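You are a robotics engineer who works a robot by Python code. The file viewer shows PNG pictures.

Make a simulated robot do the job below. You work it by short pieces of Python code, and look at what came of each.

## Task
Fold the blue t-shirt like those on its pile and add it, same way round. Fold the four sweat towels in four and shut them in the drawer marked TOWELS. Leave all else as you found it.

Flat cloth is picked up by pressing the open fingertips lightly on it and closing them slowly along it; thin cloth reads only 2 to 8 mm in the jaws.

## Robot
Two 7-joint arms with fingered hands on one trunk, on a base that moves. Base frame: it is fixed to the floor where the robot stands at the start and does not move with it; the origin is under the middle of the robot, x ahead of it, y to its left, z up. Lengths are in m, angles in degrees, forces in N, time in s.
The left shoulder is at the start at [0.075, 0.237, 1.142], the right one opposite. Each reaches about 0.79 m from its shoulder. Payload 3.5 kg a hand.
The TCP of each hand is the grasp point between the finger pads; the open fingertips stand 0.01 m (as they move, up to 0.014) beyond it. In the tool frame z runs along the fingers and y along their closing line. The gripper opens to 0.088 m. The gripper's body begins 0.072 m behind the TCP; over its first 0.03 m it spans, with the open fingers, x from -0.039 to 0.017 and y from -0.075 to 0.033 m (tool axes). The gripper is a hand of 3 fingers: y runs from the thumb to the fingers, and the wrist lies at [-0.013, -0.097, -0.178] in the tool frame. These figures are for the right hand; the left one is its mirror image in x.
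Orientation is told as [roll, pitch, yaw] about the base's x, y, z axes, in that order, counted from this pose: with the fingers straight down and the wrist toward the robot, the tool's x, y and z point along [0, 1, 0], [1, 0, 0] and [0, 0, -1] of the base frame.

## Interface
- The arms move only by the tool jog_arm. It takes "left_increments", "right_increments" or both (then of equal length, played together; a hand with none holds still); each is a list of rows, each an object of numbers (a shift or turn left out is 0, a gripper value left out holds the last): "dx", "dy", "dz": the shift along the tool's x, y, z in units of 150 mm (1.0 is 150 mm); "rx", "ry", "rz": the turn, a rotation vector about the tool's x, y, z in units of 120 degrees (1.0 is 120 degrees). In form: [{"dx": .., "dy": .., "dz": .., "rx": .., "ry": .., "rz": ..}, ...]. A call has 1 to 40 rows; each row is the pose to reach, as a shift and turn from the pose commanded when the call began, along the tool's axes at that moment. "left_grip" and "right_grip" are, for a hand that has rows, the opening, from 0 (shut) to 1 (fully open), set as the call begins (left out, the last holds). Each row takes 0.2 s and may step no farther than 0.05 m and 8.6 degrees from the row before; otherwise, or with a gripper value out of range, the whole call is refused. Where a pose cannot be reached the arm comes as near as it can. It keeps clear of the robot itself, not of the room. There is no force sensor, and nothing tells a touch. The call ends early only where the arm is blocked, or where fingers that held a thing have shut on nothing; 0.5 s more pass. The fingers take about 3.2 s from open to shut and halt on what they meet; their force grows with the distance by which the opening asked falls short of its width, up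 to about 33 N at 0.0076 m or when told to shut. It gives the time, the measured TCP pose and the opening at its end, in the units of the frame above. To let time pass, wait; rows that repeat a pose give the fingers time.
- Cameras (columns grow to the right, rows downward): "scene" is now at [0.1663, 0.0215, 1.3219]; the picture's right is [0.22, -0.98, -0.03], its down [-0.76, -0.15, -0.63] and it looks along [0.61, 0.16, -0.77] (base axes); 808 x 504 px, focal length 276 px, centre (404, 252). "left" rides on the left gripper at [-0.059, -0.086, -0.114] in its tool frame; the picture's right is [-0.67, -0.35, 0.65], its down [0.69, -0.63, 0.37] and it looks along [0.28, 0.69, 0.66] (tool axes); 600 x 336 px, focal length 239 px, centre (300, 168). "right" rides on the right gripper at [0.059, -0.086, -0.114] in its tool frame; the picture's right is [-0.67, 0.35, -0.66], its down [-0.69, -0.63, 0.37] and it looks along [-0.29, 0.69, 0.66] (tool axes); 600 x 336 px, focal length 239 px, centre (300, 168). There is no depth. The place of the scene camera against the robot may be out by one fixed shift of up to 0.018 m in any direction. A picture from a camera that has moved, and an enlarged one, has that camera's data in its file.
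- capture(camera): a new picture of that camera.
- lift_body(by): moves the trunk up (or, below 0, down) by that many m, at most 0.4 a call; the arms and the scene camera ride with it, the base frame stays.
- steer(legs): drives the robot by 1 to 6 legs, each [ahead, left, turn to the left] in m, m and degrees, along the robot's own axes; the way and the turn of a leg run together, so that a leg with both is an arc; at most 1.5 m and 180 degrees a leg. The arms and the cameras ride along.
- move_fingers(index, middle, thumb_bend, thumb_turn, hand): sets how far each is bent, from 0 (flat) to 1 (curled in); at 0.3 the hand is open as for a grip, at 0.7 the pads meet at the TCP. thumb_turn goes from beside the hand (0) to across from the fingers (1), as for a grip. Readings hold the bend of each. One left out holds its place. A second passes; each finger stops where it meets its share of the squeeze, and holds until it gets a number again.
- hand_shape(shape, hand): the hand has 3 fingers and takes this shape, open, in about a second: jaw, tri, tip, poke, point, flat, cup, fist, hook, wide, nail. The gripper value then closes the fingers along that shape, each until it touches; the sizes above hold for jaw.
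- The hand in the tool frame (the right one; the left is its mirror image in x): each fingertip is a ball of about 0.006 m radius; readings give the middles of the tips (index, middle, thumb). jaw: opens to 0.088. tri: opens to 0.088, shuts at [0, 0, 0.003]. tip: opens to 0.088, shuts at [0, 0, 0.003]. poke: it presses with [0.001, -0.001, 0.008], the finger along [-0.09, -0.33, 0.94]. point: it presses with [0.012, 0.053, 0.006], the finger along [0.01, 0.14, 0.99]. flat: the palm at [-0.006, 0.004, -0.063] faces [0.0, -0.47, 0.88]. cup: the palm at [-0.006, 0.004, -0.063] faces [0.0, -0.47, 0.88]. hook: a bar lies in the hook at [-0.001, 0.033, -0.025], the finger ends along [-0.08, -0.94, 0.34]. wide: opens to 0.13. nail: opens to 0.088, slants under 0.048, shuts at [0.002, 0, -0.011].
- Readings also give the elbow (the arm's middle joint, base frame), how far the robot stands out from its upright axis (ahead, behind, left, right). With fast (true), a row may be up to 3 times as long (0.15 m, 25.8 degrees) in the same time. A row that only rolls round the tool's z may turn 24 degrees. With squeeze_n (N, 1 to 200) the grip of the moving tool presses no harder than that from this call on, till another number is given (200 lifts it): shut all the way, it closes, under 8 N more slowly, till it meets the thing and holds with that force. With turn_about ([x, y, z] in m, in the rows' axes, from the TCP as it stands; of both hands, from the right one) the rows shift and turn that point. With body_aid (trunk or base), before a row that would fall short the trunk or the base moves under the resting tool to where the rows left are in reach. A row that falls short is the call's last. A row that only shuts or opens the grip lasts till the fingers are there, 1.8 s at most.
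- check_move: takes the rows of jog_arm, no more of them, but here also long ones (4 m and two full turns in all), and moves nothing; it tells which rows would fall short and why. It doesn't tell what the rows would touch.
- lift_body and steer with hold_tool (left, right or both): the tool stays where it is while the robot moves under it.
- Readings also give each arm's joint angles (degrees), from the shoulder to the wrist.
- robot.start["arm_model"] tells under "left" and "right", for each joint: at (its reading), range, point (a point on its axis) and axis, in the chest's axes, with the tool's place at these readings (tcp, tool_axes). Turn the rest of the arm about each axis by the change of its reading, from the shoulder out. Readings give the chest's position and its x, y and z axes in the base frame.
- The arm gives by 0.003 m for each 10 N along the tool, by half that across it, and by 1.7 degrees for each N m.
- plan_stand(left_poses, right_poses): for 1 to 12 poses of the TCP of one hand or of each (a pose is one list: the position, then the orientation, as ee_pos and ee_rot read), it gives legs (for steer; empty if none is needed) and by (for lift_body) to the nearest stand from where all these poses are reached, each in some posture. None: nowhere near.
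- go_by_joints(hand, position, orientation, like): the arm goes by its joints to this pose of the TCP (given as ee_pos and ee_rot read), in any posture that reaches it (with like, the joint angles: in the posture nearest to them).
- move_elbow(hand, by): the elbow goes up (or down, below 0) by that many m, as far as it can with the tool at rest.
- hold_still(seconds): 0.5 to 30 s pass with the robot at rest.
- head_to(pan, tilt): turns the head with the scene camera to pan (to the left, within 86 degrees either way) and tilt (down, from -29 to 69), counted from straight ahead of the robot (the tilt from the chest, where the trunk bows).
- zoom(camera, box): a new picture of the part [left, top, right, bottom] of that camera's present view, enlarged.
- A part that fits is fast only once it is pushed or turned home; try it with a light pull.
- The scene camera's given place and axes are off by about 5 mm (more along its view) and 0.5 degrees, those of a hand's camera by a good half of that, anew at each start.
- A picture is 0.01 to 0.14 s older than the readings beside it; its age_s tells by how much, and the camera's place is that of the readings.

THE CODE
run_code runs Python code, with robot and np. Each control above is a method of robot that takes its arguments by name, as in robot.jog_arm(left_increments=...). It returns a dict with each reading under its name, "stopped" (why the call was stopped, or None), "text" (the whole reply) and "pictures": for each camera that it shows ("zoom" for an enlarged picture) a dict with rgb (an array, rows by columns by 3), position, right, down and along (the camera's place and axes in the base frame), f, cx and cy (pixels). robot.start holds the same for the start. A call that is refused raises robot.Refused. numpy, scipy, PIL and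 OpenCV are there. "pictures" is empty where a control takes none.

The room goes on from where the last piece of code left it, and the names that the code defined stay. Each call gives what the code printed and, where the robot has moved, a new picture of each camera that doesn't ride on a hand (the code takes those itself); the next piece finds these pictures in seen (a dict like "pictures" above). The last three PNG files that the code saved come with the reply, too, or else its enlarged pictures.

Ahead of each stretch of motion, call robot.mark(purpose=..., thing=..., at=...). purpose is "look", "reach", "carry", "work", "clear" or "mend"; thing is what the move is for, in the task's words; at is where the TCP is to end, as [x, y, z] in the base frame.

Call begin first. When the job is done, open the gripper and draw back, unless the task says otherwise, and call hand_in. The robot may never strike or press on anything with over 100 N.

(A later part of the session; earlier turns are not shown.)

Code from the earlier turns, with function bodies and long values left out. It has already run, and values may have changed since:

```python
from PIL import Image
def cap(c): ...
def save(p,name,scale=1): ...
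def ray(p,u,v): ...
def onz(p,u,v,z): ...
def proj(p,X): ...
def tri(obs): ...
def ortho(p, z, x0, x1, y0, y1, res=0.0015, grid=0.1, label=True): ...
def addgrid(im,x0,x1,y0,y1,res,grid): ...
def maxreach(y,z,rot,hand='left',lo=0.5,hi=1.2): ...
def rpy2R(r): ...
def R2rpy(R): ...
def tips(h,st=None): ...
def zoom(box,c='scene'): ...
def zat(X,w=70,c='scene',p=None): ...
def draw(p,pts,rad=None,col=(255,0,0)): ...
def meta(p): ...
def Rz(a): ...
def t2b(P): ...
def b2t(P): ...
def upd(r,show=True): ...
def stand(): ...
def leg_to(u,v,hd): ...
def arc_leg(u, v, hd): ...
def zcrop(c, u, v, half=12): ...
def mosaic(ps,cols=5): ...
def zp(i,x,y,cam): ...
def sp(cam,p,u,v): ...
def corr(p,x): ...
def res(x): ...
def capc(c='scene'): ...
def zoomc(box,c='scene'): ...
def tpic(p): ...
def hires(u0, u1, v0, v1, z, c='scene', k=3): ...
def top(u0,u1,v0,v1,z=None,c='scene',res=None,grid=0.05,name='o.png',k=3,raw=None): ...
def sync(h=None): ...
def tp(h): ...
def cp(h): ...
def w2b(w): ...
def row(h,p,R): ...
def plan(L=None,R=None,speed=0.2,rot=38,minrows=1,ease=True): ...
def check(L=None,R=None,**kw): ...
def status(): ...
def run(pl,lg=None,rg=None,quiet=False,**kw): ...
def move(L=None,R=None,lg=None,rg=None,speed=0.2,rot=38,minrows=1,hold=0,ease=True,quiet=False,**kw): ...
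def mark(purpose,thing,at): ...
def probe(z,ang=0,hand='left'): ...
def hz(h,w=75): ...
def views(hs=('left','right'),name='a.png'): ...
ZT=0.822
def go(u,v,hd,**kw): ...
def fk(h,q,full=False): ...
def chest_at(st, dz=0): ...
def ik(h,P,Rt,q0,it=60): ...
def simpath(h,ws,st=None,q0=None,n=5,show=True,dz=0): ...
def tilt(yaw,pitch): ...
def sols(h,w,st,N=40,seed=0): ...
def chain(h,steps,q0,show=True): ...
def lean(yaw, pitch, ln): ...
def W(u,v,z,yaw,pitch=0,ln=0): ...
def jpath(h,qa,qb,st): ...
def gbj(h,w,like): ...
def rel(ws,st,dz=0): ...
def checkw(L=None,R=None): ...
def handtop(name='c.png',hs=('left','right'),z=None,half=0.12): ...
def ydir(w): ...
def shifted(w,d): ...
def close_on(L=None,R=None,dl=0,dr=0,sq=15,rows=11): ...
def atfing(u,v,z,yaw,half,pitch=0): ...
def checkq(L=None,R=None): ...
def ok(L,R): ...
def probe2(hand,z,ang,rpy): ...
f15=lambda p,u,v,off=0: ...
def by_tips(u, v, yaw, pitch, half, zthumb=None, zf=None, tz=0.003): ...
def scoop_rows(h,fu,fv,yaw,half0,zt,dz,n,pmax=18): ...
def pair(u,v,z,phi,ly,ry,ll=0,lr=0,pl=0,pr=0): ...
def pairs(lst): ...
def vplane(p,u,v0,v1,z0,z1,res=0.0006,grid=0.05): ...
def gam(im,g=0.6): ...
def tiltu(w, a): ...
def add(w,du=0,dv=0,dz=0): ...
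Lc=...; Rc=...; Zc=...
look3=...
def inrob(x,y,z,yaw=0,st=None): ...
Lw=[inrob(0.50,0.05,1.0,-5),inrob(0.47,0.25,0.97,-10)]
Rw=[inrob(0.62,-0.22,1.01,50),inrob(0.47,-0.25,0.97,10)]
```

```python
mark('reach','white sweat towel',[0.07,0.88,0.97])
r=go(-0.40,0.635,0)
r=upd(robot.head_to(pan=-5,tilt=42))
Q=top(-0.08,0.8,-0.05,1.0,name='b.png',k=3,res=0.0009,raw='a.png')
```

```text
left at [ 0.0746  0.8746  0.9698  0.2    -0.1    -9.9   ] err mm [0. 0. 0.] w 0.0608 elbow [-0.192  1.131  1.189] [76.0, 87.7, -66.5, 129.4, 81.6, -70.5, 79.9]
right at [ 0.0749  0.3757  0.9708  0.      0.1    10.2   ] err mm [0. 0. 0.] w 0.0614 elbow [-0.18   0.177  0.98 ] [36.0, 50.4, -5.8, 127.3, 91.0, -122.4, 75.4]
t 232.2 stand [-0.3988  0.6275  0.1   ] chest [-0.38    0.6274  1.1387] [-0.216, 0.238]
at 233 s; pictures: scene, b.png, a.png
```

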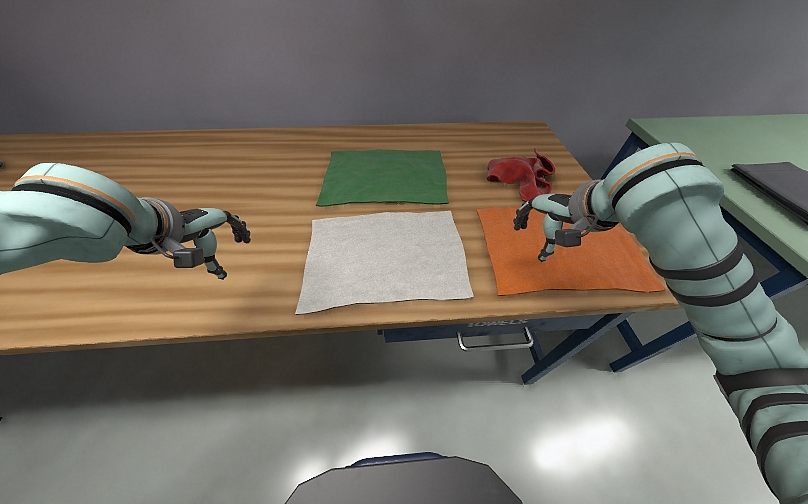

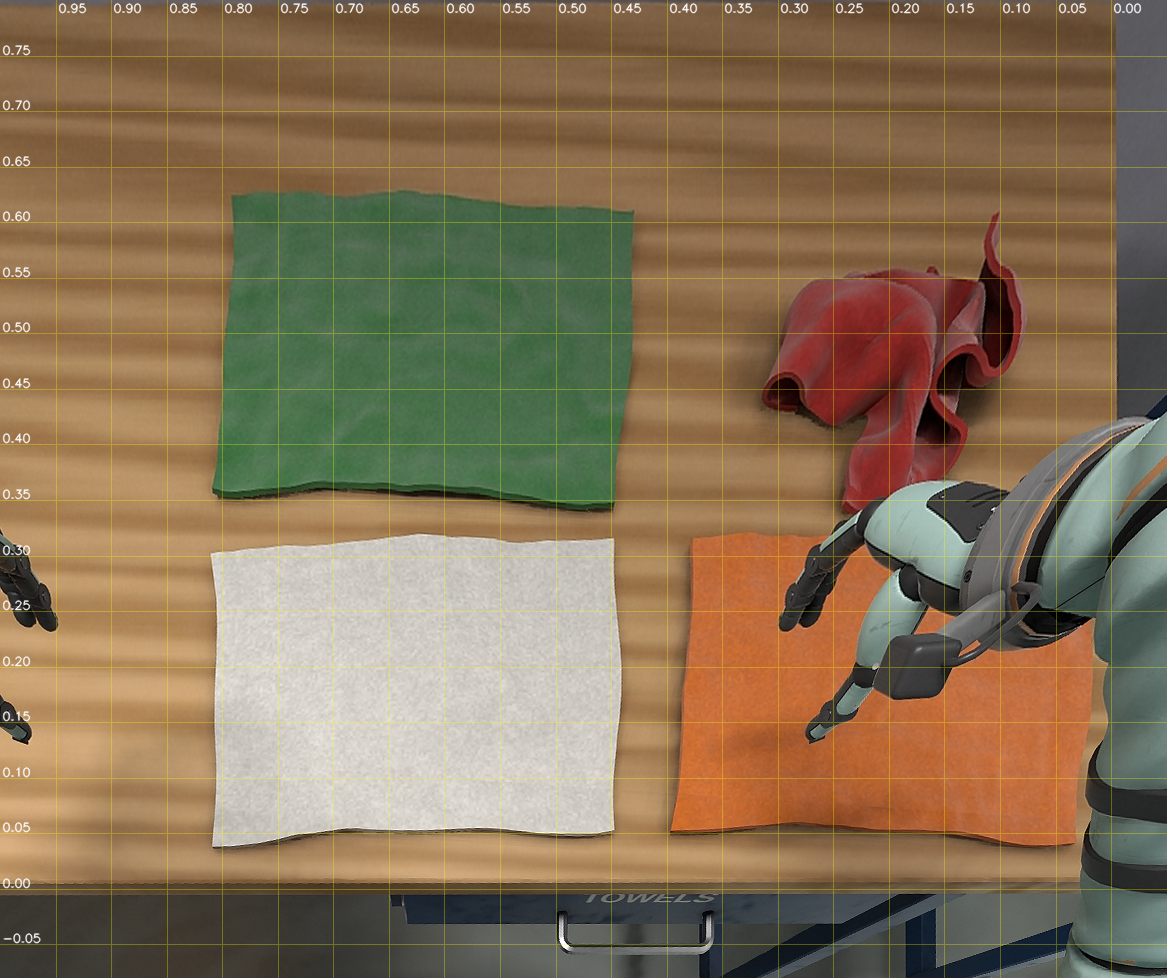

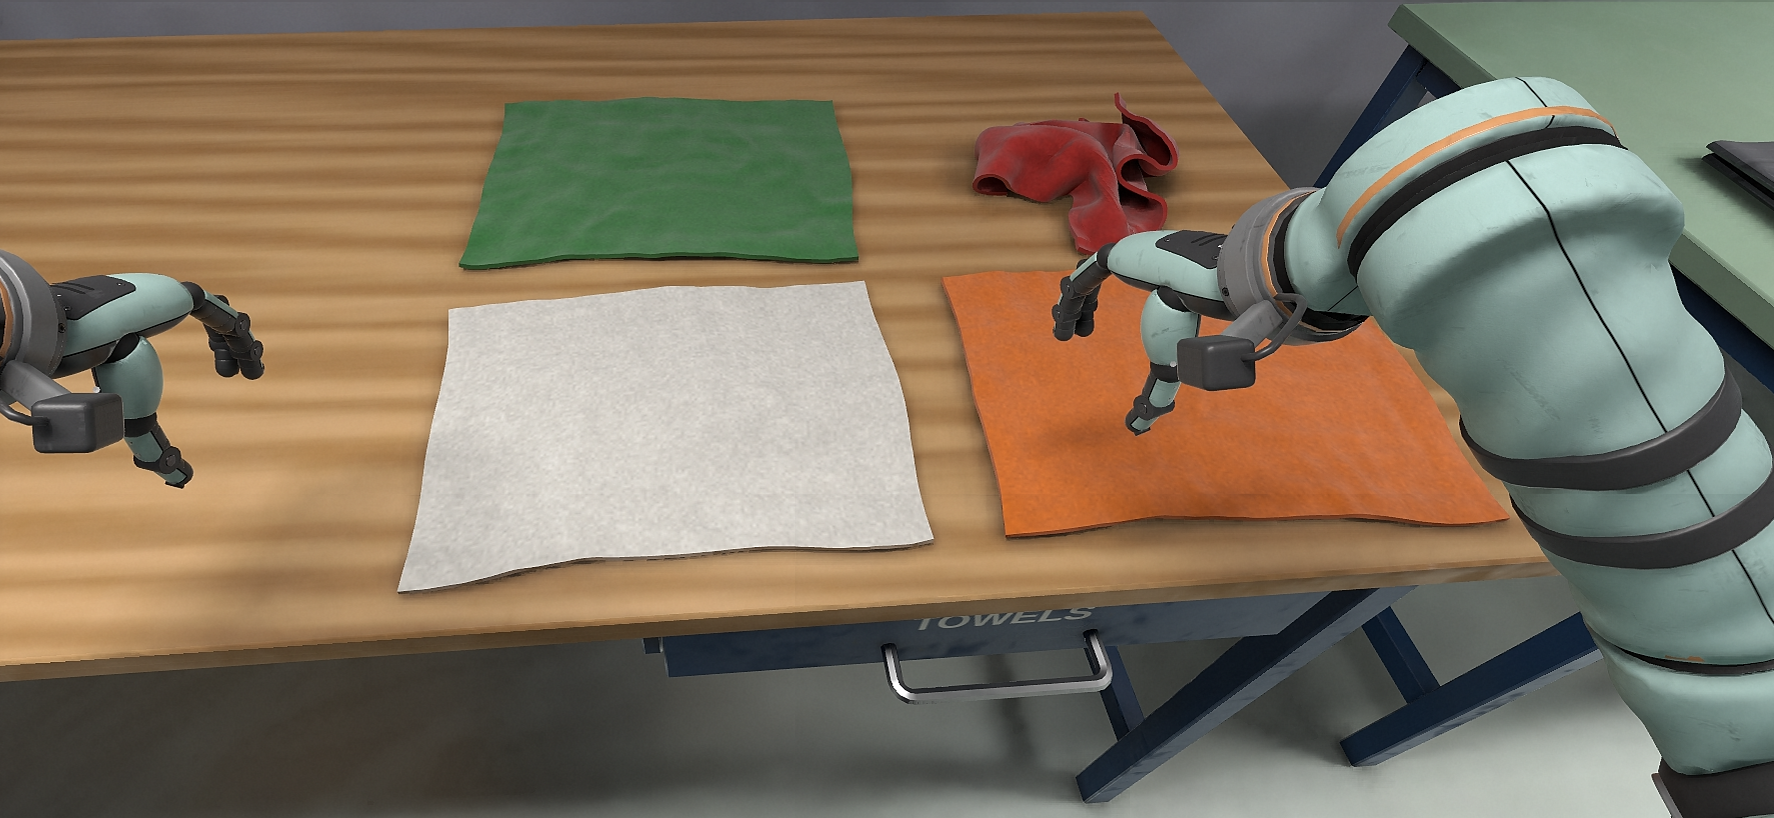

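```python
QT1=Q
def at_thumb(u,v,z,yaw,half,pitch=0):
    return W(u+half*np.cos(np.radians(yaw)),v+half*np.sin(np.radians(yaw)),z,yaw,pitch)
HW=0.024; G=0.41
gL=at_thumb(0.267,0.775,ZT+0.03,0,HW,2); gR=at_thumb(0.279,0.483,ZT+0.03,0,HW,2)
Lw=[add(gL,-0.05,0.02,0.05),gL]; Rw=[add(gR,-0.05,-0.02,0.05),gR]
if check(Lw,Rw):
    mark('reach','white sweat towel',gL)
    move(Lw,Rw,lg=G,rg=G)
    handtop('b.png',z=ZT+0.003); print(b2t(tips('left')),b2t(tips('right')))
```

```text
9 rows: every row is in reach
left at [ 0.2913  0.7741  0.8524 -0.      2.     -0.1   ] err mm [ 0.3 -0.9  0.4] w 0.0363 elbow [-0.039  0.945  1.085] [80.0, 36.4, -71.1, 60.8, 73.0, -65.3, 67.7]
right at [ 0.3044  0.4817  0.8511 -0.1     2.     -0.1   ] err mm [ 1.4 -1.3 -0.9] w 0.0369 elbow [-0.054  0.355  1.01 ] [66.5, 21.1, -28.1, 54.2, 49.0, -80.7, 52.2]
t 236.3 stand [-0.3988  0.6276  0.1   ] chest [-0.3782  0.6266  1.139 ] [-0.216, 0.238]
[[0.314  0.7696 0.8484]
 [0.3148 0.7826 0.8489]
 [0.267  0.7745 0.8517]] [[0.3279 0.4871 0.8471]
 [0.3285 0.4725 0.8472]
 [0.2801 0.4817 0.8498]]
at 236 s; pictures: scene, b.png
```

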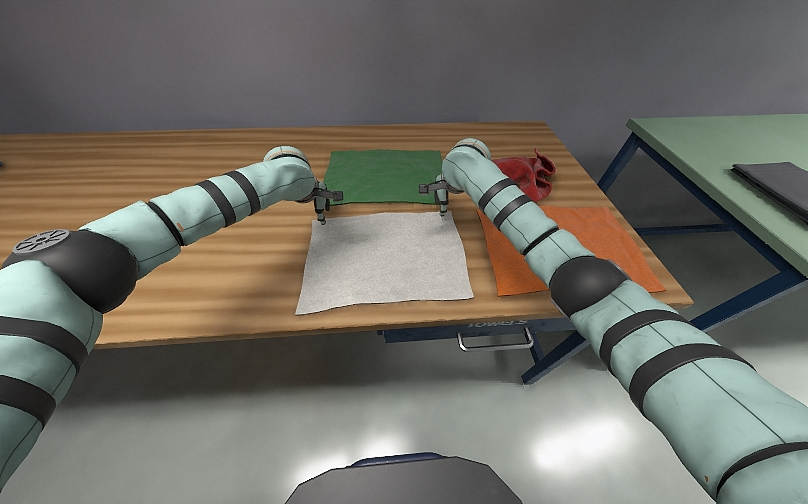

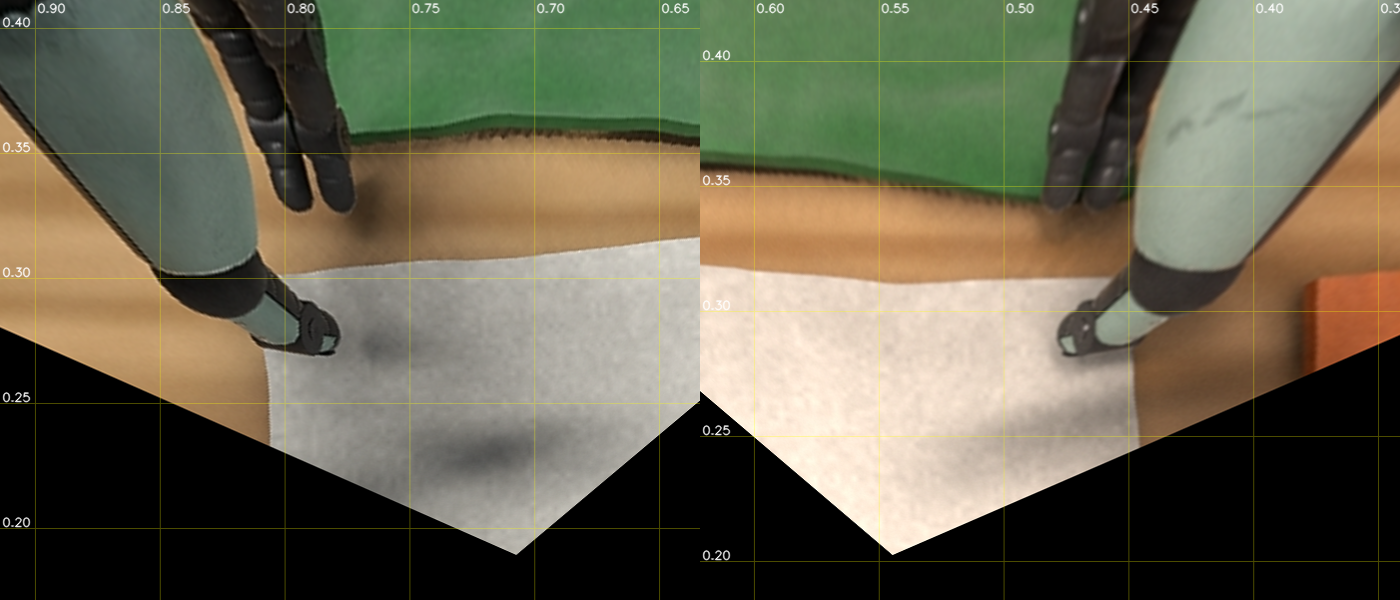

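```python
gL=at_thumb(0.271,0.775,0.8283,0,HW,1); gR=at_thumb(0.277,0.484,0.829,0,HW,1)
move([gL],[gR],speed=0.06)
mark('work','white sweat towel',[0.06,0.775,ZT+0.028])
close_on(gL,gR,-0.016,-0.016,rows=7,sq=15)
views(name='a.png')
def arc(u0,u1,v,h,fr,pitch_end,yaw=0,zend=0.028,v1=None):
    # half-ellipse from u0 to u1, at fractions fr of the half turn
    out=[]; v1=v if v1 is None else v1
    for f_ in fr:
        a=np.pi*f_; u=(u0+u1)/2+(u0-u1)/2*np.cos(a)
        z=ZT+0.008+(zend-0.008)*f_+h*np.sin(a)
        out.append(W(u,v+(v1-v)*f_,z,yaw,pitch_end*f_**1.3))
    return out
Lw=arc(0.279,0.061,0.775,0.08,[0.15,0.32,0.5],-30); Rw=arc(0.285,0.076,0.483,0.08,[0.15,0.32,0.5],-30)
move(Lw,Rw,speed=0.14)
save(zoom([250,130,560,340]),'b.png',1.5)
```

```text
left at [ 0.2947  0.7741  0.8307  0.      1.3    -0.1   ] err mm [-0.3 -0.9  2.4] w 0.0366 elbow [-0.039  0.936  1.073] [78.4, 34.0, -71.4, 56.8, 70.2, -61.4, 66.0]
right at [ 0.302   0.4831  0.8315 -0.1     0.9    -0.    ] err mm [ 1.  -0.9  2.5] w 0.0369 elbow [-0.058  0.356  1.001] [64.7, 20.5, -29.3, 53.6, 46.2, -76.5, 51.8]
t 237.4 stand [-0.3988  0.6276  0.1   ] chest [-0.3801  0.6266  1.1393] [-0.216, 0.238]
left at [ 0.2793  0.7733  0.8324 -0.2     1.1    -0.1   ] err mm [ 0.3 -1.7  4.1] w 0.0 elbow [-0.042  0.954  1.077] [78.5, 37.5, -73.8, 64.2, 69.5, -62.6, 71.7]
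right at [ 0.2863  0.4831  0.8329 -0.2     0.7    -0.    ] err mm [ 1.3 -0.9  3.9] w 0.0 elbow [-0.067  0.345  0.987] [61.5, 21.8, -28.7, 61.2, 46.4, -81.1, 55.2]
t 239.3 stand [-0.3988  0.6276  0.1   ] chest [-0.3803  0.6263  1.138 ] [-0.216, 0.238]
left at [  0.1705   0.7748   0.9201  -0.     -12.4      0.    ] err mm [ 0.5 -0.2  0.1] w 0.0 elbow [-0.085  1.046  1.111] [75.5, 57.8, -71.0, 113.2, 56.3, -84.9, 106.8]
right at [  0.1813   0.4821   0.9196  -0.1    -12.3      0.2   ] err mm [ 0.8 -0.9 -0.4] w 0.0 elbow [-0.127  0.285  0.937] [45.1, 28.9, -24.6, 109.3, 46.0, -106.0, 75.0]
t 241.6 stand [-0.3988  0.6276  0.1   ] chest [-0.3791  0.6267  1.1391] [-0.216, 0.238]
at 242 s; pictures: scene, a.png, b.png
```

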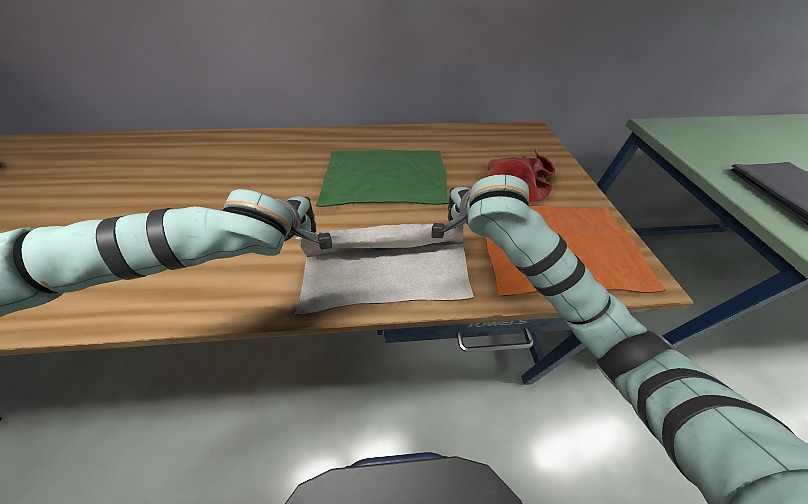

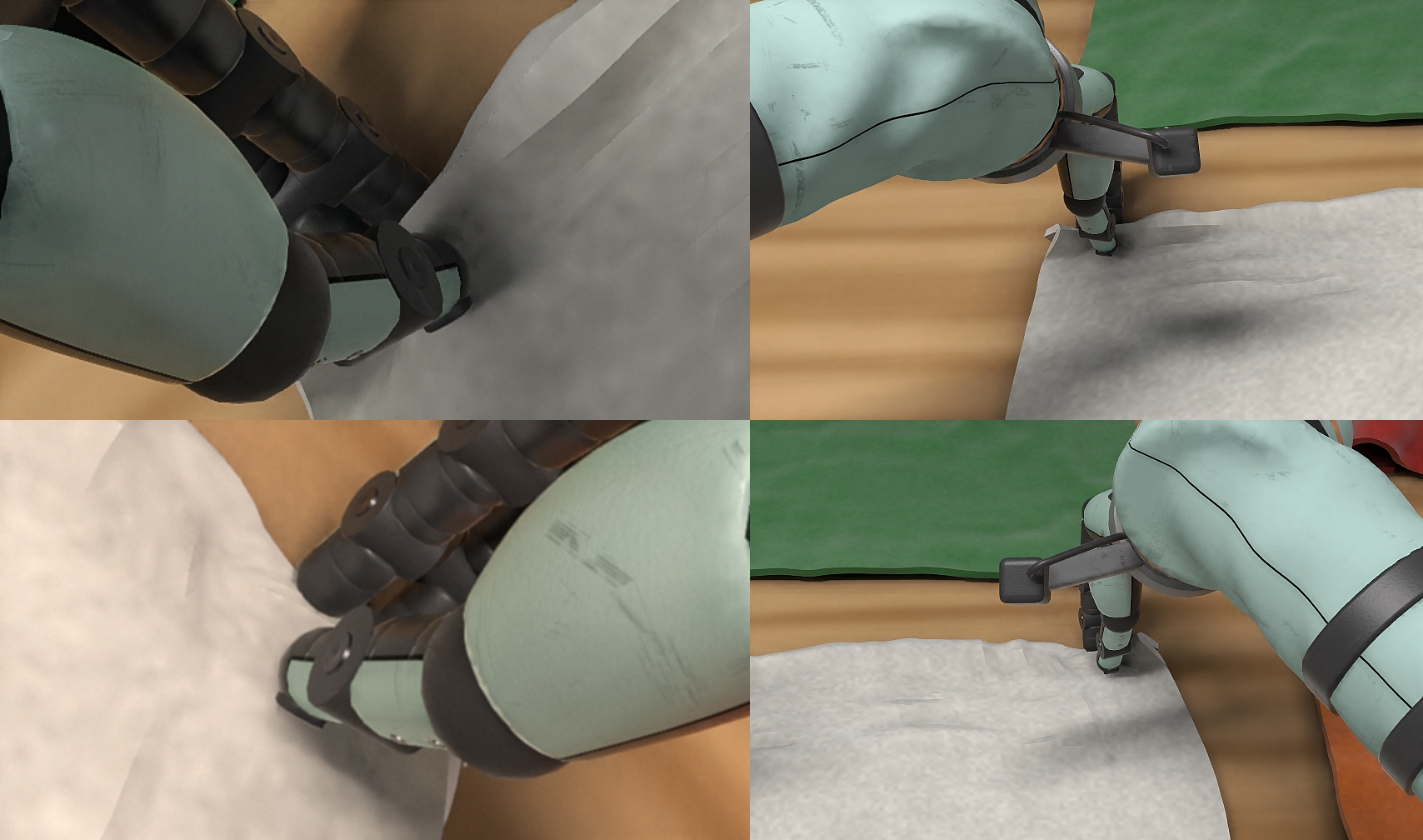

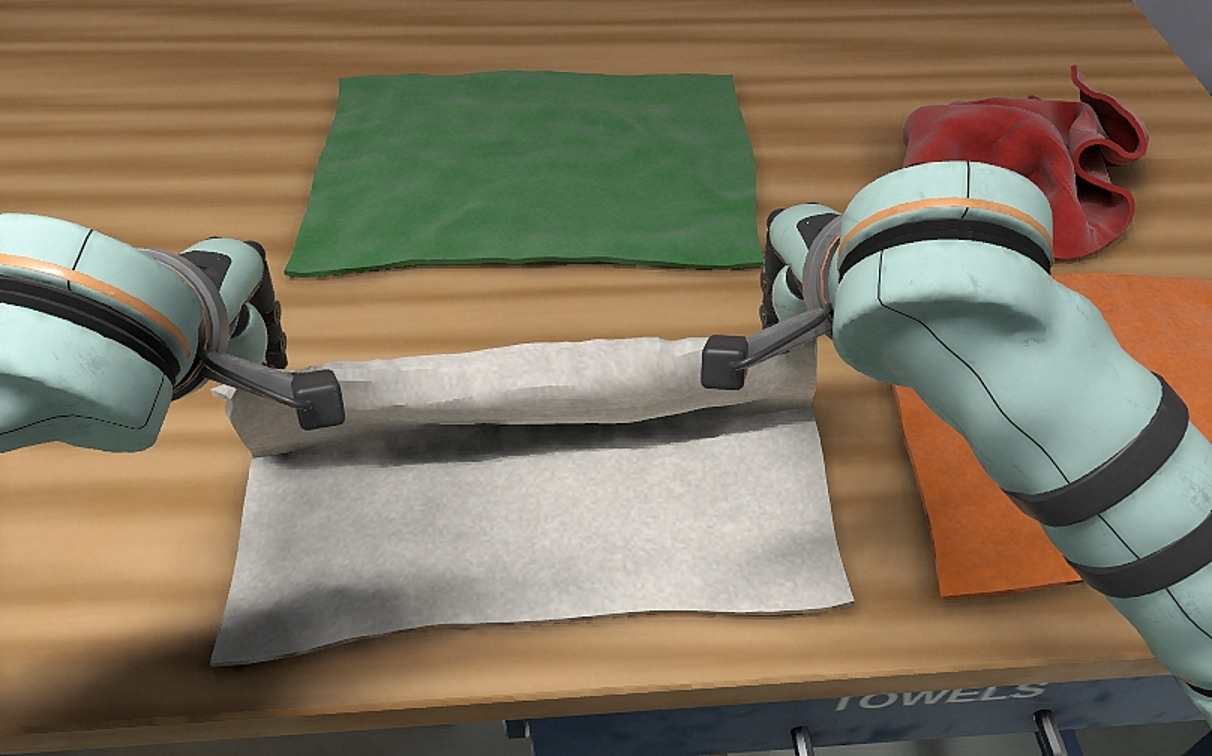

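```python
Lw=arc(0.279,0.063,0.775,0.08,[0.68,0.85,1.0],-30); Rw=arc(0.285,0.077,0.483,0.08,[0.68,0.85,1.0],-30)
if check(Lw,Rw,speed=0.12):
    move(Lw,Rw,speed=0.12)
    Q=top(-0.03,0.35,0.38,0.88,z=ZT+0.006,name='b.png',k=4,res=0.0006,raw='a.png')
    handtop('c.png',z=ZT+0.004)
```

```text
8 rows: every row is in reach
left at [  0.0634   0.7742   0.8505  -0.1    -29.8     -0.    ] err mm [ 0.4 -0.8  0.5] w 0.0 elbow [-0.13   1.065  1.029] [56.7, 56.3, -82.5, 132.1, 18.7, -104.9, 133.4]
right at [  0.0785   0.4818   0.8492  -0.1    -29.9     -0.    ] err mm [ 1.5 -1.2 -0.8] w 0.0 elbow [-0.244  0.232  0.89 ] [21.4, 36.3, -40.7, 128.3, 4.5, -86.7, 86.3]
t 244.5 stand [-0.3988  0.6276  0.1   ] chest [-0.3802  0.6266  1.1381] [-0.216, 0.238]
at 244 s; pictures: scene, b.png, a.png, c.png
```

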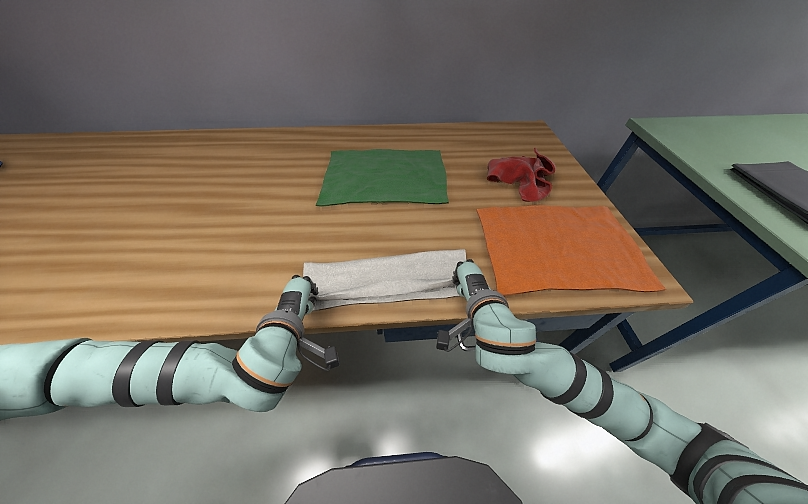

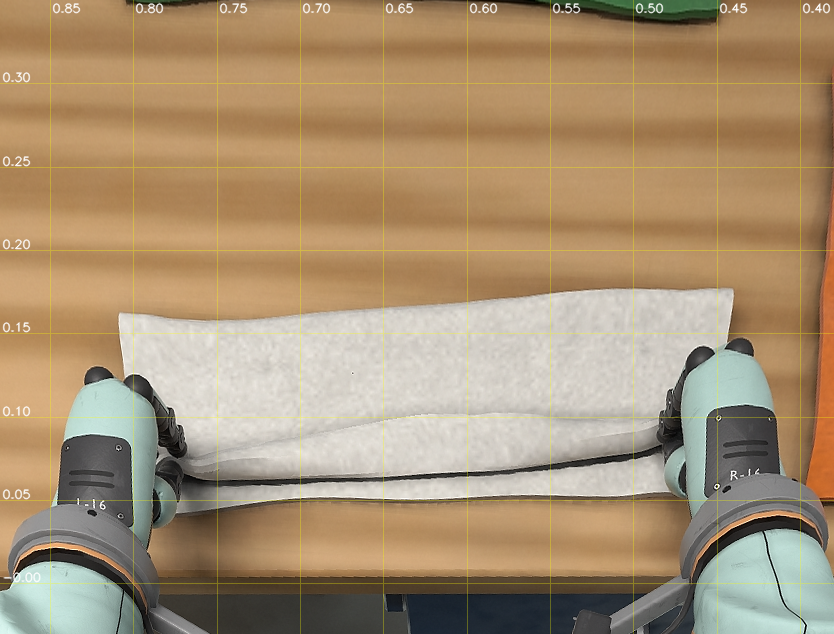

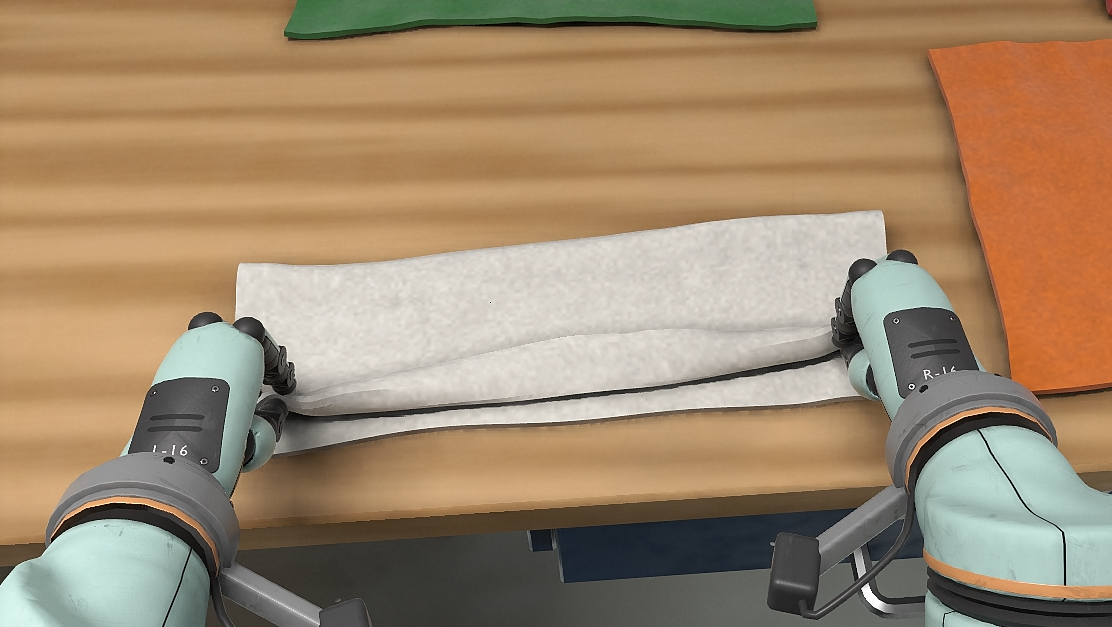

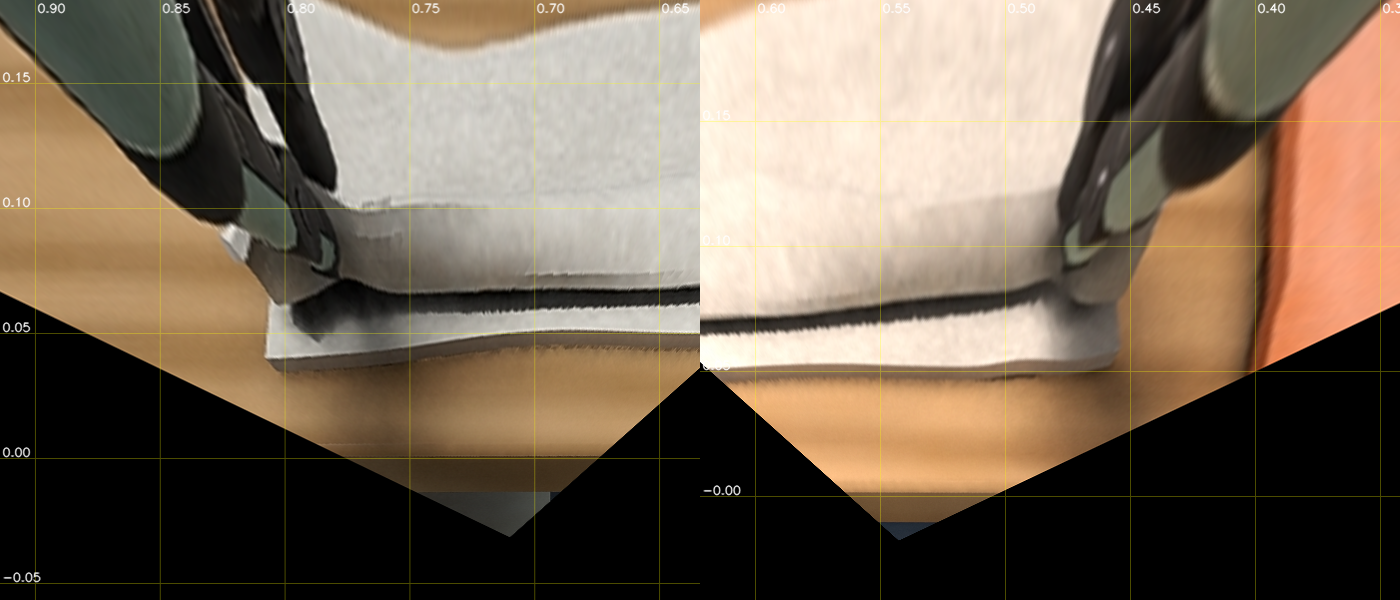

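```python
Lw=[W(0.062,0.775,ZT+0.027,0,-24),W(0.035,0.775,ZT+0.021,0,-8),W(0.005,0.775,ZT+0.021,0,-2),W(0.0,0.78,ZT+0.06,0,0)]
Rw=[W(0.076,0.483,ZT+0.027,0,-24),W(0.049,0.483,ZT+0.021,0,-8),W(0.019,0.483,ZT+0.021,0,-2),W(0.01,0.475,ZT+0.06,0,0)]
if check(Lw,Rw,speed=0.06,rot=25):
    mark('clear','white sweat towel',Lw[-1])
    move(Lw,Rw,lg=G,rg=G,speed=0.06,rot=25)
    Q=top(-0.03,0.35,0.38,0.88,z=ZT+0.006,name='b.png',k=4,res=0.0006,raw='a.png')
```

```text
12 rows: every row is in reach
left at [ 0.0007  0.7799  0.882   0.1    -0.3    -0.1   ] err mm [ 0.7 -0.1  0. ] w 0.0363 elbow [-0.115  1.076  1.096] [68.2, 63.5, -73.6, 141.3, 67.6, -106.0, 128.5]
right at [ 0.0115  0.4738  0.8814 -0.     -0.2     0.    ] err mm [ 1.5 -1.2 -0.6] w 0.0363 elbow [-0.228  0.306  0.863] [23.7, 19.7, -20.5, 137.4, 61.8, -143.0, 90.6]
t 247.2 stand [-0.3988  0.6276  0.1   ] chest [-0.3802  0.6269  1.1388] [-0.216, 0.238]
at 247 s; pictures: scene, b.png, a.png
```

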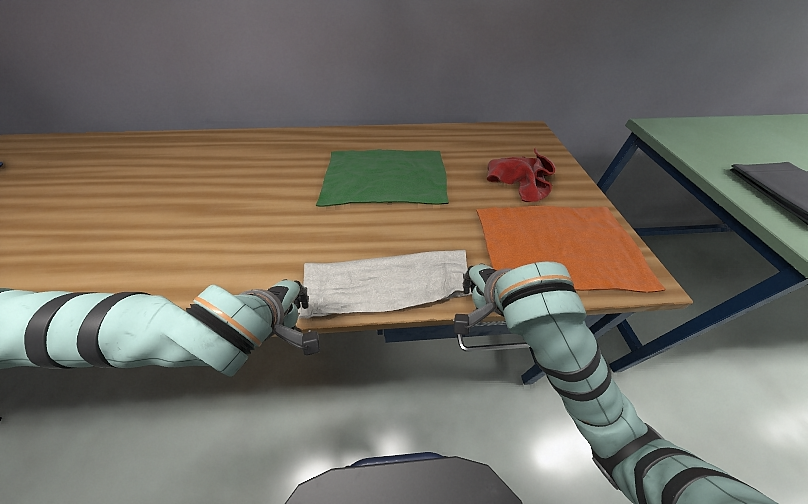

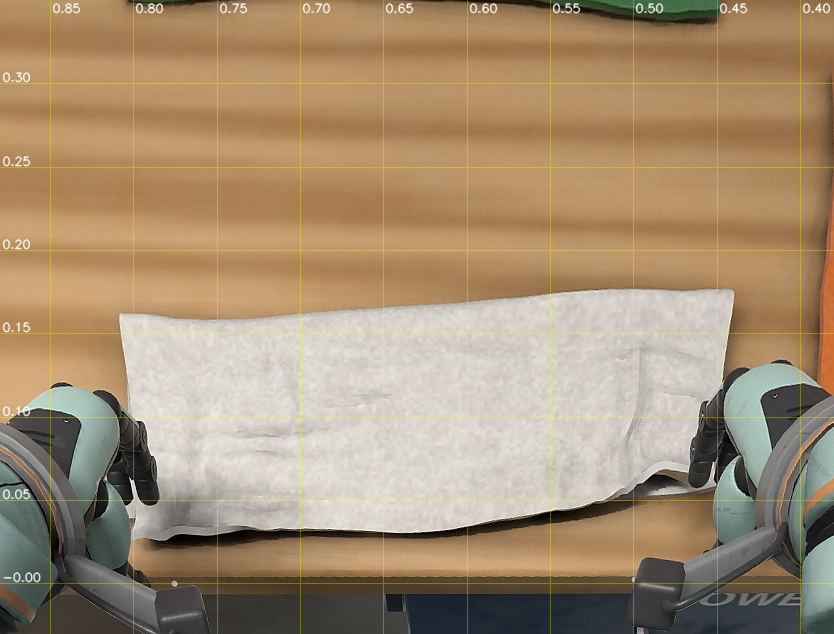

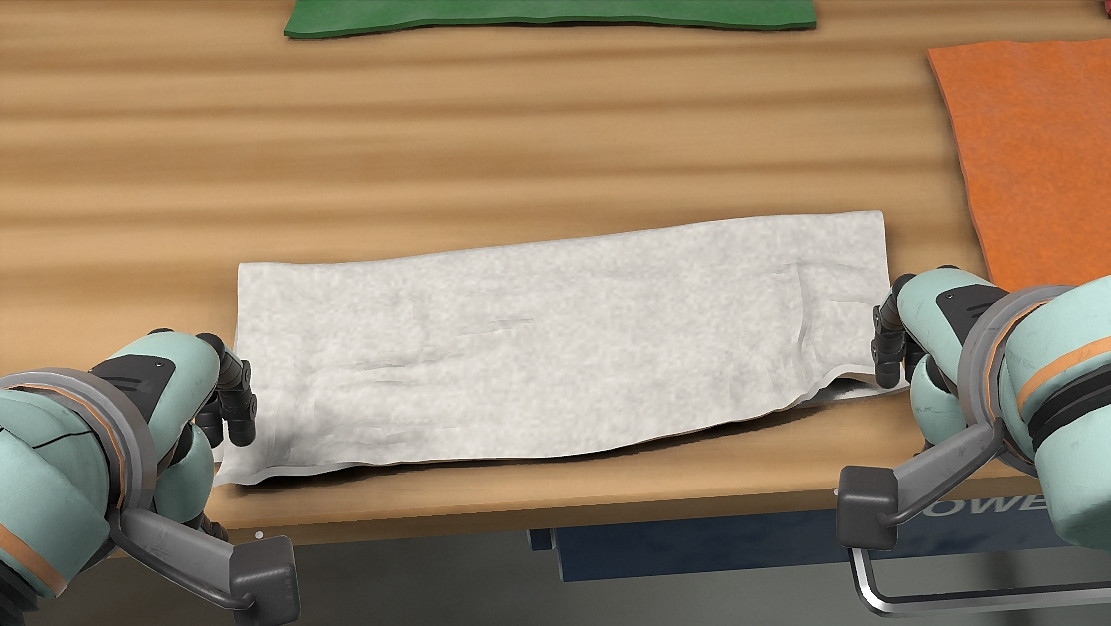

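```python
gR=at_thumb(0.093,0.773,ZT+0.032,90,0.027,3)
Rw=[W(0.07,0.62,ZT+0.09,45),gR]; Lw=[W(0.08,0.92,0.92,0),W(0.18,0.98,0.93,0)]
def arcv(v0,v1,u0,u1,h,fr,pitch_end,yaw,zend=0.032):
    out=[]
    for f_ in fr:
        a=np.pi*f_; k=(1-np.cos(a))/2
        out.append(W(u0+(u1-u0)*k,v0+(v1-v0)*k,ZT+0.008+(zend-0.008)*f_+h*np.sin(a),yaw,pitch_end*f_**1.3))
    return out
A2=arcv(0.781,0.477,0.093,0.111,0.115,[0.12,0.3,0.5,0.7,0.87,1],-30,92)
simpath('right',Rw+A2)
check(Lw,Rw); check(R=Rw+A2)
```

```text
r [ 0.07   0.62   0.912  0.     0.    45.   ] [  47.   16.  -28.  112.   73. -116.   50.] err 0.000 elbow [-0.12  0.35  0.92]
r [ 0.093  0.8    0.854  0.     3.    90.   ] [ 69.  -7. -32.  55.  79. -91. -12.] err 0.000 elbow [-0.08  0.5   1.  ]
r [ 0.094  0.77   0.875  0.    -1.906 92.   ] [ 64.  -1. -30.  66.  85. -96. -11.] err 0.000 elbow [-0.08  0.47  0.98]
r [ 0.097  0.718  0.93   0.    -6.272 92.   ] [  63.    7.  -25.   79.   96. -104.   -5.] err 0.000 elbow [-0.07  0.42  0.98]
r [  0.102   0.629   0.957  -0.    -12.184  92.   ] [  57.   18.  -18.   89.  110. -109.   -5.] err 0.000 elbow [-0.08  0.35  0.97]
r [  0.107   0.54    0.94    0.    -18.869  92.   ] [  48.   26.   -9.   90.  121. -111.  -15.] err 0.000 elbow [-0.11  0.3   0.95]
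r [  0.11    0.49    0.897  -0.    -25.032  92.   ] [  41.   26.   -2.   83.  126. -113.  -27.] err 0.000 elbow [-0.14  0.28  0.93]
r [  0.111   0.477   0.854  -0.    -30.     92.   ] [  38.   24.    1.   75.  128. -114.  -37.] err 0.000 elbow [-0.15  0.29  0.91]
14 rows: every row is in reach
24 rows: every row is in reach
at 247 s; pictures: scene
```

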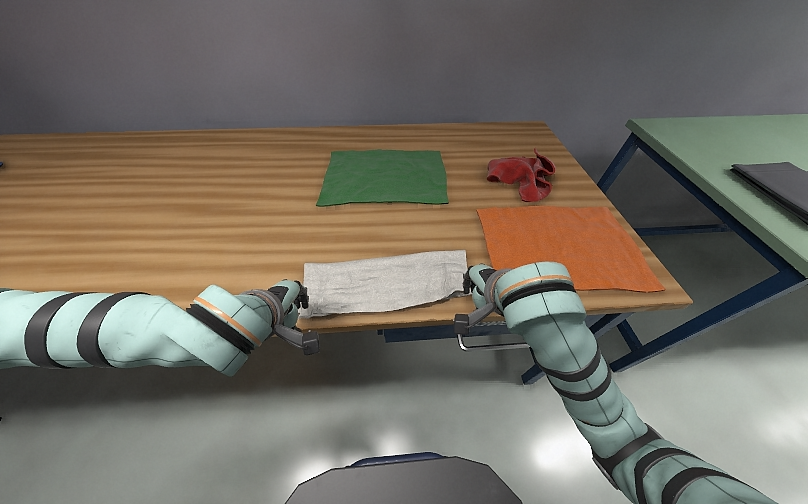

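```python
mark('reach','white sweat towel',gR)
move(Lw,Rw,rg=0.48)
r=upd(robot.move_elbow(hand='right',by=0.10)); sync('right'); status()
handtop('c.png',('right',),z=ZT+0.005); print(b2t(tips('right')))
```

```text
left at [ 0.1799  0.9798  0.9299  0.     -0.2    -0.1   ] err mm [-0.1 -0.2 -0.1] w 0.0363 elbow [-0.172  1.124  1.157] [69.6, 81.2, -65.6, 99.4, 82.0, -59.8, 60.8]
right at [ 0.0947  0.7989  0.8533  0.1     2.9    89.9   ] err mm [ 1.7 -1.1 -0.7] w 0.0412 elbow [-0.065  0.478  1.013] [73.0, -0.4, -44.9, 57.4, 88.5, -83.1, -9.7]
t 251.0 stand [-0.3988  0.6276  0.1   ] chest [-0.3794  0.6284  1.1395] [-0.216, 0.238]
left at [ 0.1802  0.98    0.93    0.     -0.2    -0.1   ] err mm [ 0.2 -0.   0. ] w 0.0363 elbow [-0.171  1.125  1.156] [69.8, 81.3, -65.5, 99.5, 82.2, -60.0, 60.8]
right at [ 0.0944  0.799   0.8534  0.      2.9    89.8   ] err mm [0. 0. 0.] w 0.0412 elbow [-0.029  0.464  1.111] [94.5, 10.0, -86.9, 58.6, 122.4, -51.8, -17.7]
t 252.2 stand [-0.3988  0.6276  0.1   ] chest [-0.3789  0.6287  1.1384] [-0.216, 0.238]
[[0.0893 0.8262 0.8496]
 [0.1034 0.8255 0.8484]
 [0.0933 0.771  0.8515]]
at 252 s; pictures: scene, c.png
```

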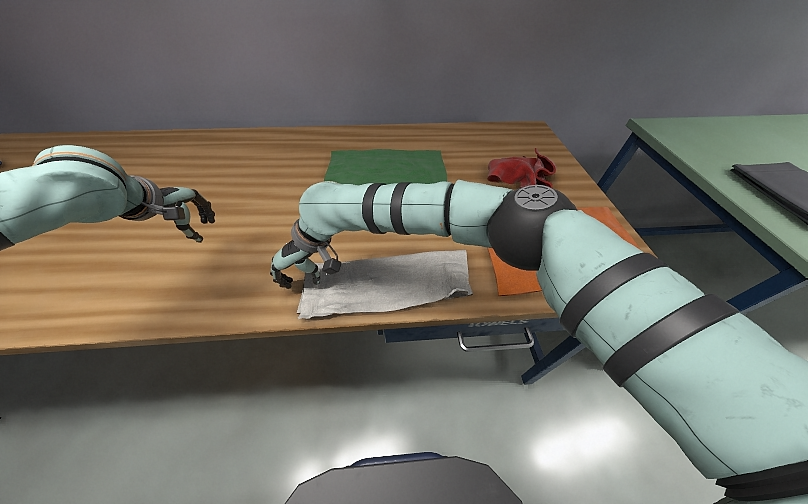

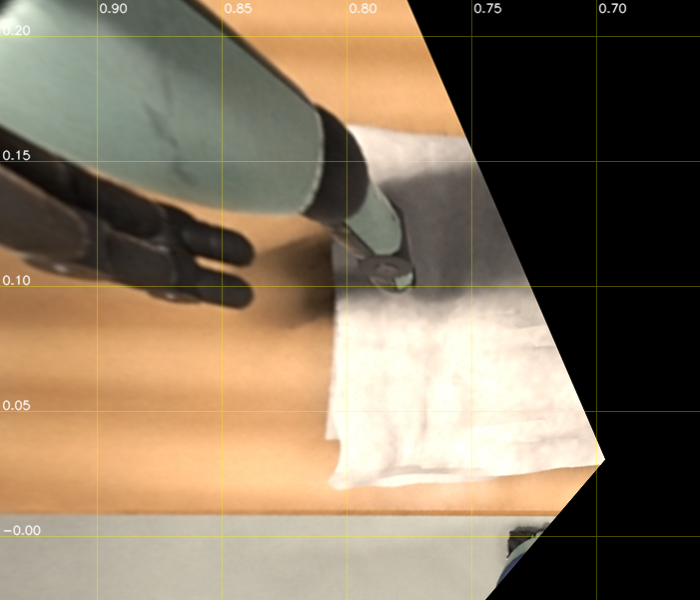

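```python
gR=at_thumb(0.093,0.770,0.8295,90,0.027,4)
move(R=[gR],speed=0.06); print(b2t(tips('right')))
mark('work','white sweat towel',[0.111,0.477,ZT+0.032])
g2=shifted(gR,-0.019); g2[4]=7
move(R=[g2],rg=0,minrows=8,ease=False,squeeze_n=15)
A2=arcv(0.778,0.477,0.093,0.111,0.115,[0.12,0.3,0.5,0.7,0.87,1],-30,92)
move(R=A2[:3],speed=0.14)
save(zoom([250,170,520,340]),'b.png',1.5); save(cap('right'),'c.png',2)
```

```text
left at [ 0.1793  0.9798  0.9306  0.     -0.2    -0.1   ] err mm [-0.7 -0.2  0.6] w 0.0363 elbow [-0.172  1.124  1.156] [69.7, 81.3, -65.5, 99.4, 82.2, -59.9, 60.8]
right at [ 0.093   0.797   0.8322 -0.3     4.2    89.9   ] err mm [-0.   0.   2.7] w 0.0412 elbow [-0.032  0.47   1.098] [92.5, 8.1, -87.4, 56.1, 120.8, -51.8, -18.6]
t 253.3 stand [-0.3988  0.6276  0.1   ] chest [-0.3802  0.6284  1.1386] [-0.216, 0.238]
[[0.0879 0.8242 0.8278]
 [0.102  0.8235 0.8267]
 [0.0931 0.7702 0.832 ]]
left at [ 0.1799  0.98    0.9301  0.     -0.2    -0.1   ] err mm [-0.1 -0.   0.1] w 0.0363 elbow [-0.172  1.124  1.156] [69.8, 81.2, -65.5, 99.3, 82.2, -60.0, 60.8]
right at [ 0.0926  0.7792  0.8331 -0.1     6.8    90.3   ] err mm [-0.4  1.2  3.6] w 0.0015 elbow [-0.028  0.459  1.104] [93.3, 10.5, -88.4, 59.2, 120.7, -53.9, -16.5]
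t 255.4 stand [-0.3988  0.6276  0.1   ] chest [-0.3799  0.6287  1.1385] [-0.216, 0.238]
left at [ 0.1802  0.9796  0.9305  0.     -0.2    -0.1   ] err mm [ 0.2 -0.4  0.5] w 0.0363 elbow [-0.172  1.124  1.157] [69.6, 81.3, -65.6, 99.3, 82.2, -59.7, 60.6]
right at [  0.1022   0.627    0.957   -0.2    -12.2     92.3   ] err mm [ 0.2 -0.5 -0. ] w 0.0 elbow [-0.049  0.259  1.132] [84.5, 48.7, -71.5, 92.0, 133.9, -54.4, -31.2]
t 258.1 stand [-0.3988  0.6276  0.1   ] chest [-0.3792  0.6274  1.1395] [-0.216, 0.238]
at 259 s; pictures: scene, b.png, c.png
```

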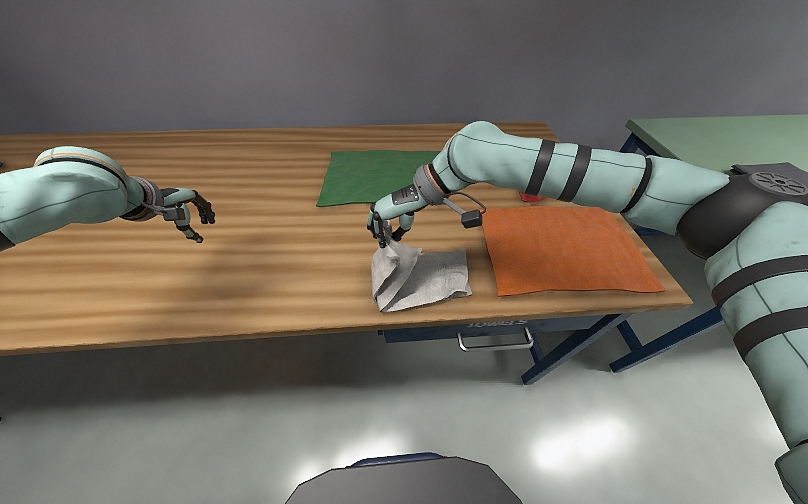

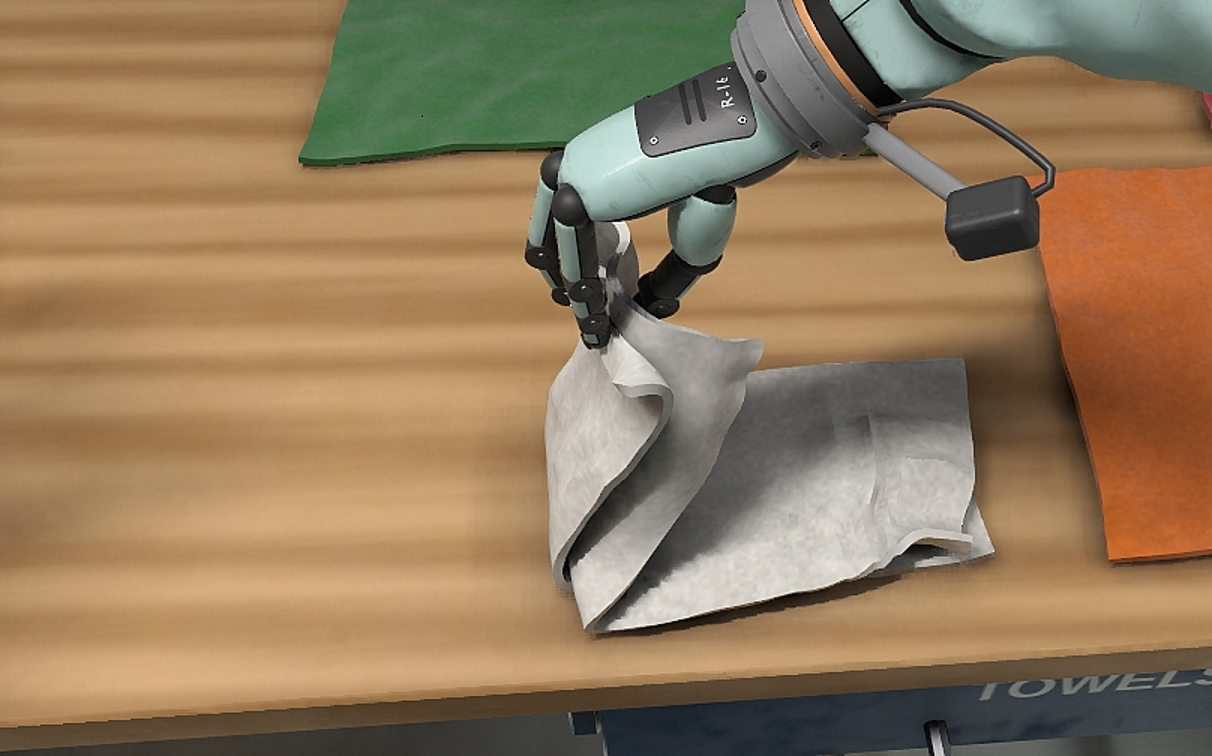

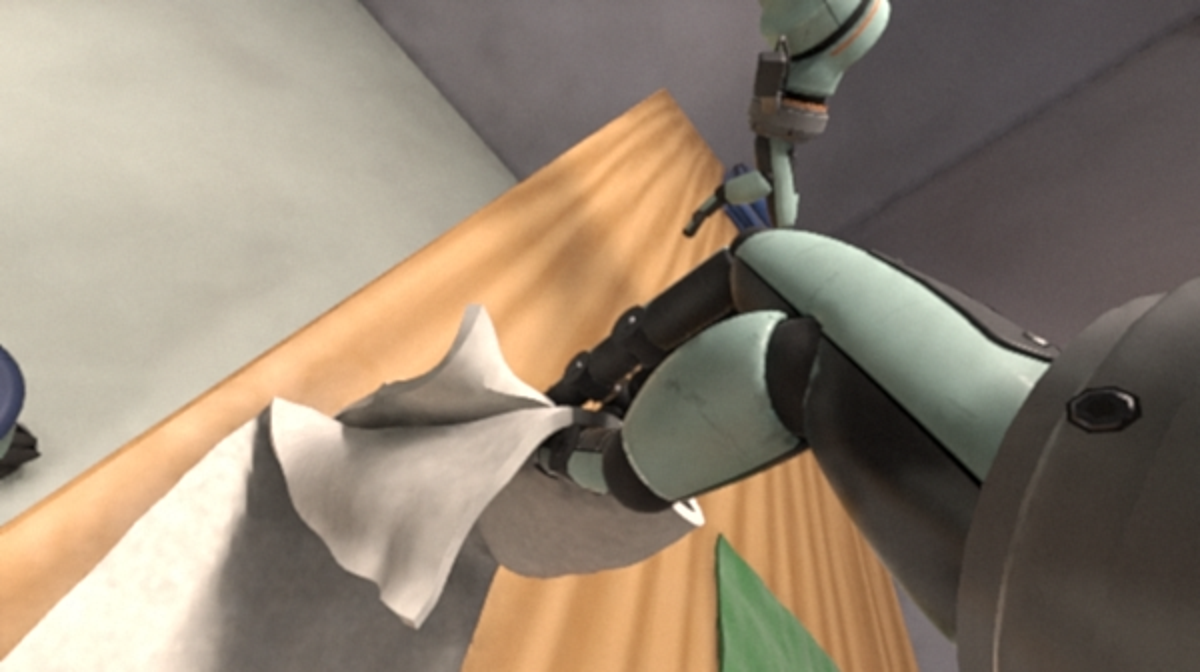

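```python
Zc=tpic(zoomc([250,170,520,340])); Rc=tpic(capc('right'))
print(tri([f15(Zc,762,341),(Rc,415/2,627/2)]), tri([f15(Zc,620,388),(Rc,478/2,308/2)]))
Rw=[W(0.085,0.56,ZT+0.125,78,-8),W(0.072,0.52,ZT+0.088,68,-10)]
if check(R=Rw,speed=0.1):
    move(R=Rw,speed=0.1)
    save(zoom([330,190,530,330]),'b.png',1.5); save(cap('right'),'c.png',2); save(cap('left'),'a.png',2)
```

```text
(array([0.094 , 0.5617, 0.945 ]), [0.0024, 0.0024]) (array([0.056 , 0.6209, 0.9685]), [0.0015, 0.0015])
8 rows: every row is in reach
left at [ 0.1802  0.979   0.9307  0.1    -0.2    -0.1   ] err mm [ 0.2 -1.   0.7] w 0.0363 elbow [-0.171  1.125  1.156] [69.7, 81.3, -65.5, 99.3, 82.3, -59.8, 60.6]
right at [ 0.0723  0.5192  0.9104 -0.1    -9.9    68.4   ] err mm [ 0.3 -0.8  0.4] w 0.0 elbow [-0.117  0.168  1.157] [81.2, 71.0, -82.9, 115.4, 102.5, -30.6, -4.3]
t 261.0 stand [-0.3988  0.6276  0.1   ] chest [-0.3792  0.6269  1.1386] [-0.216, 0.238]
at 261 s; pictures: scene, b.png, c.png, a.png
```

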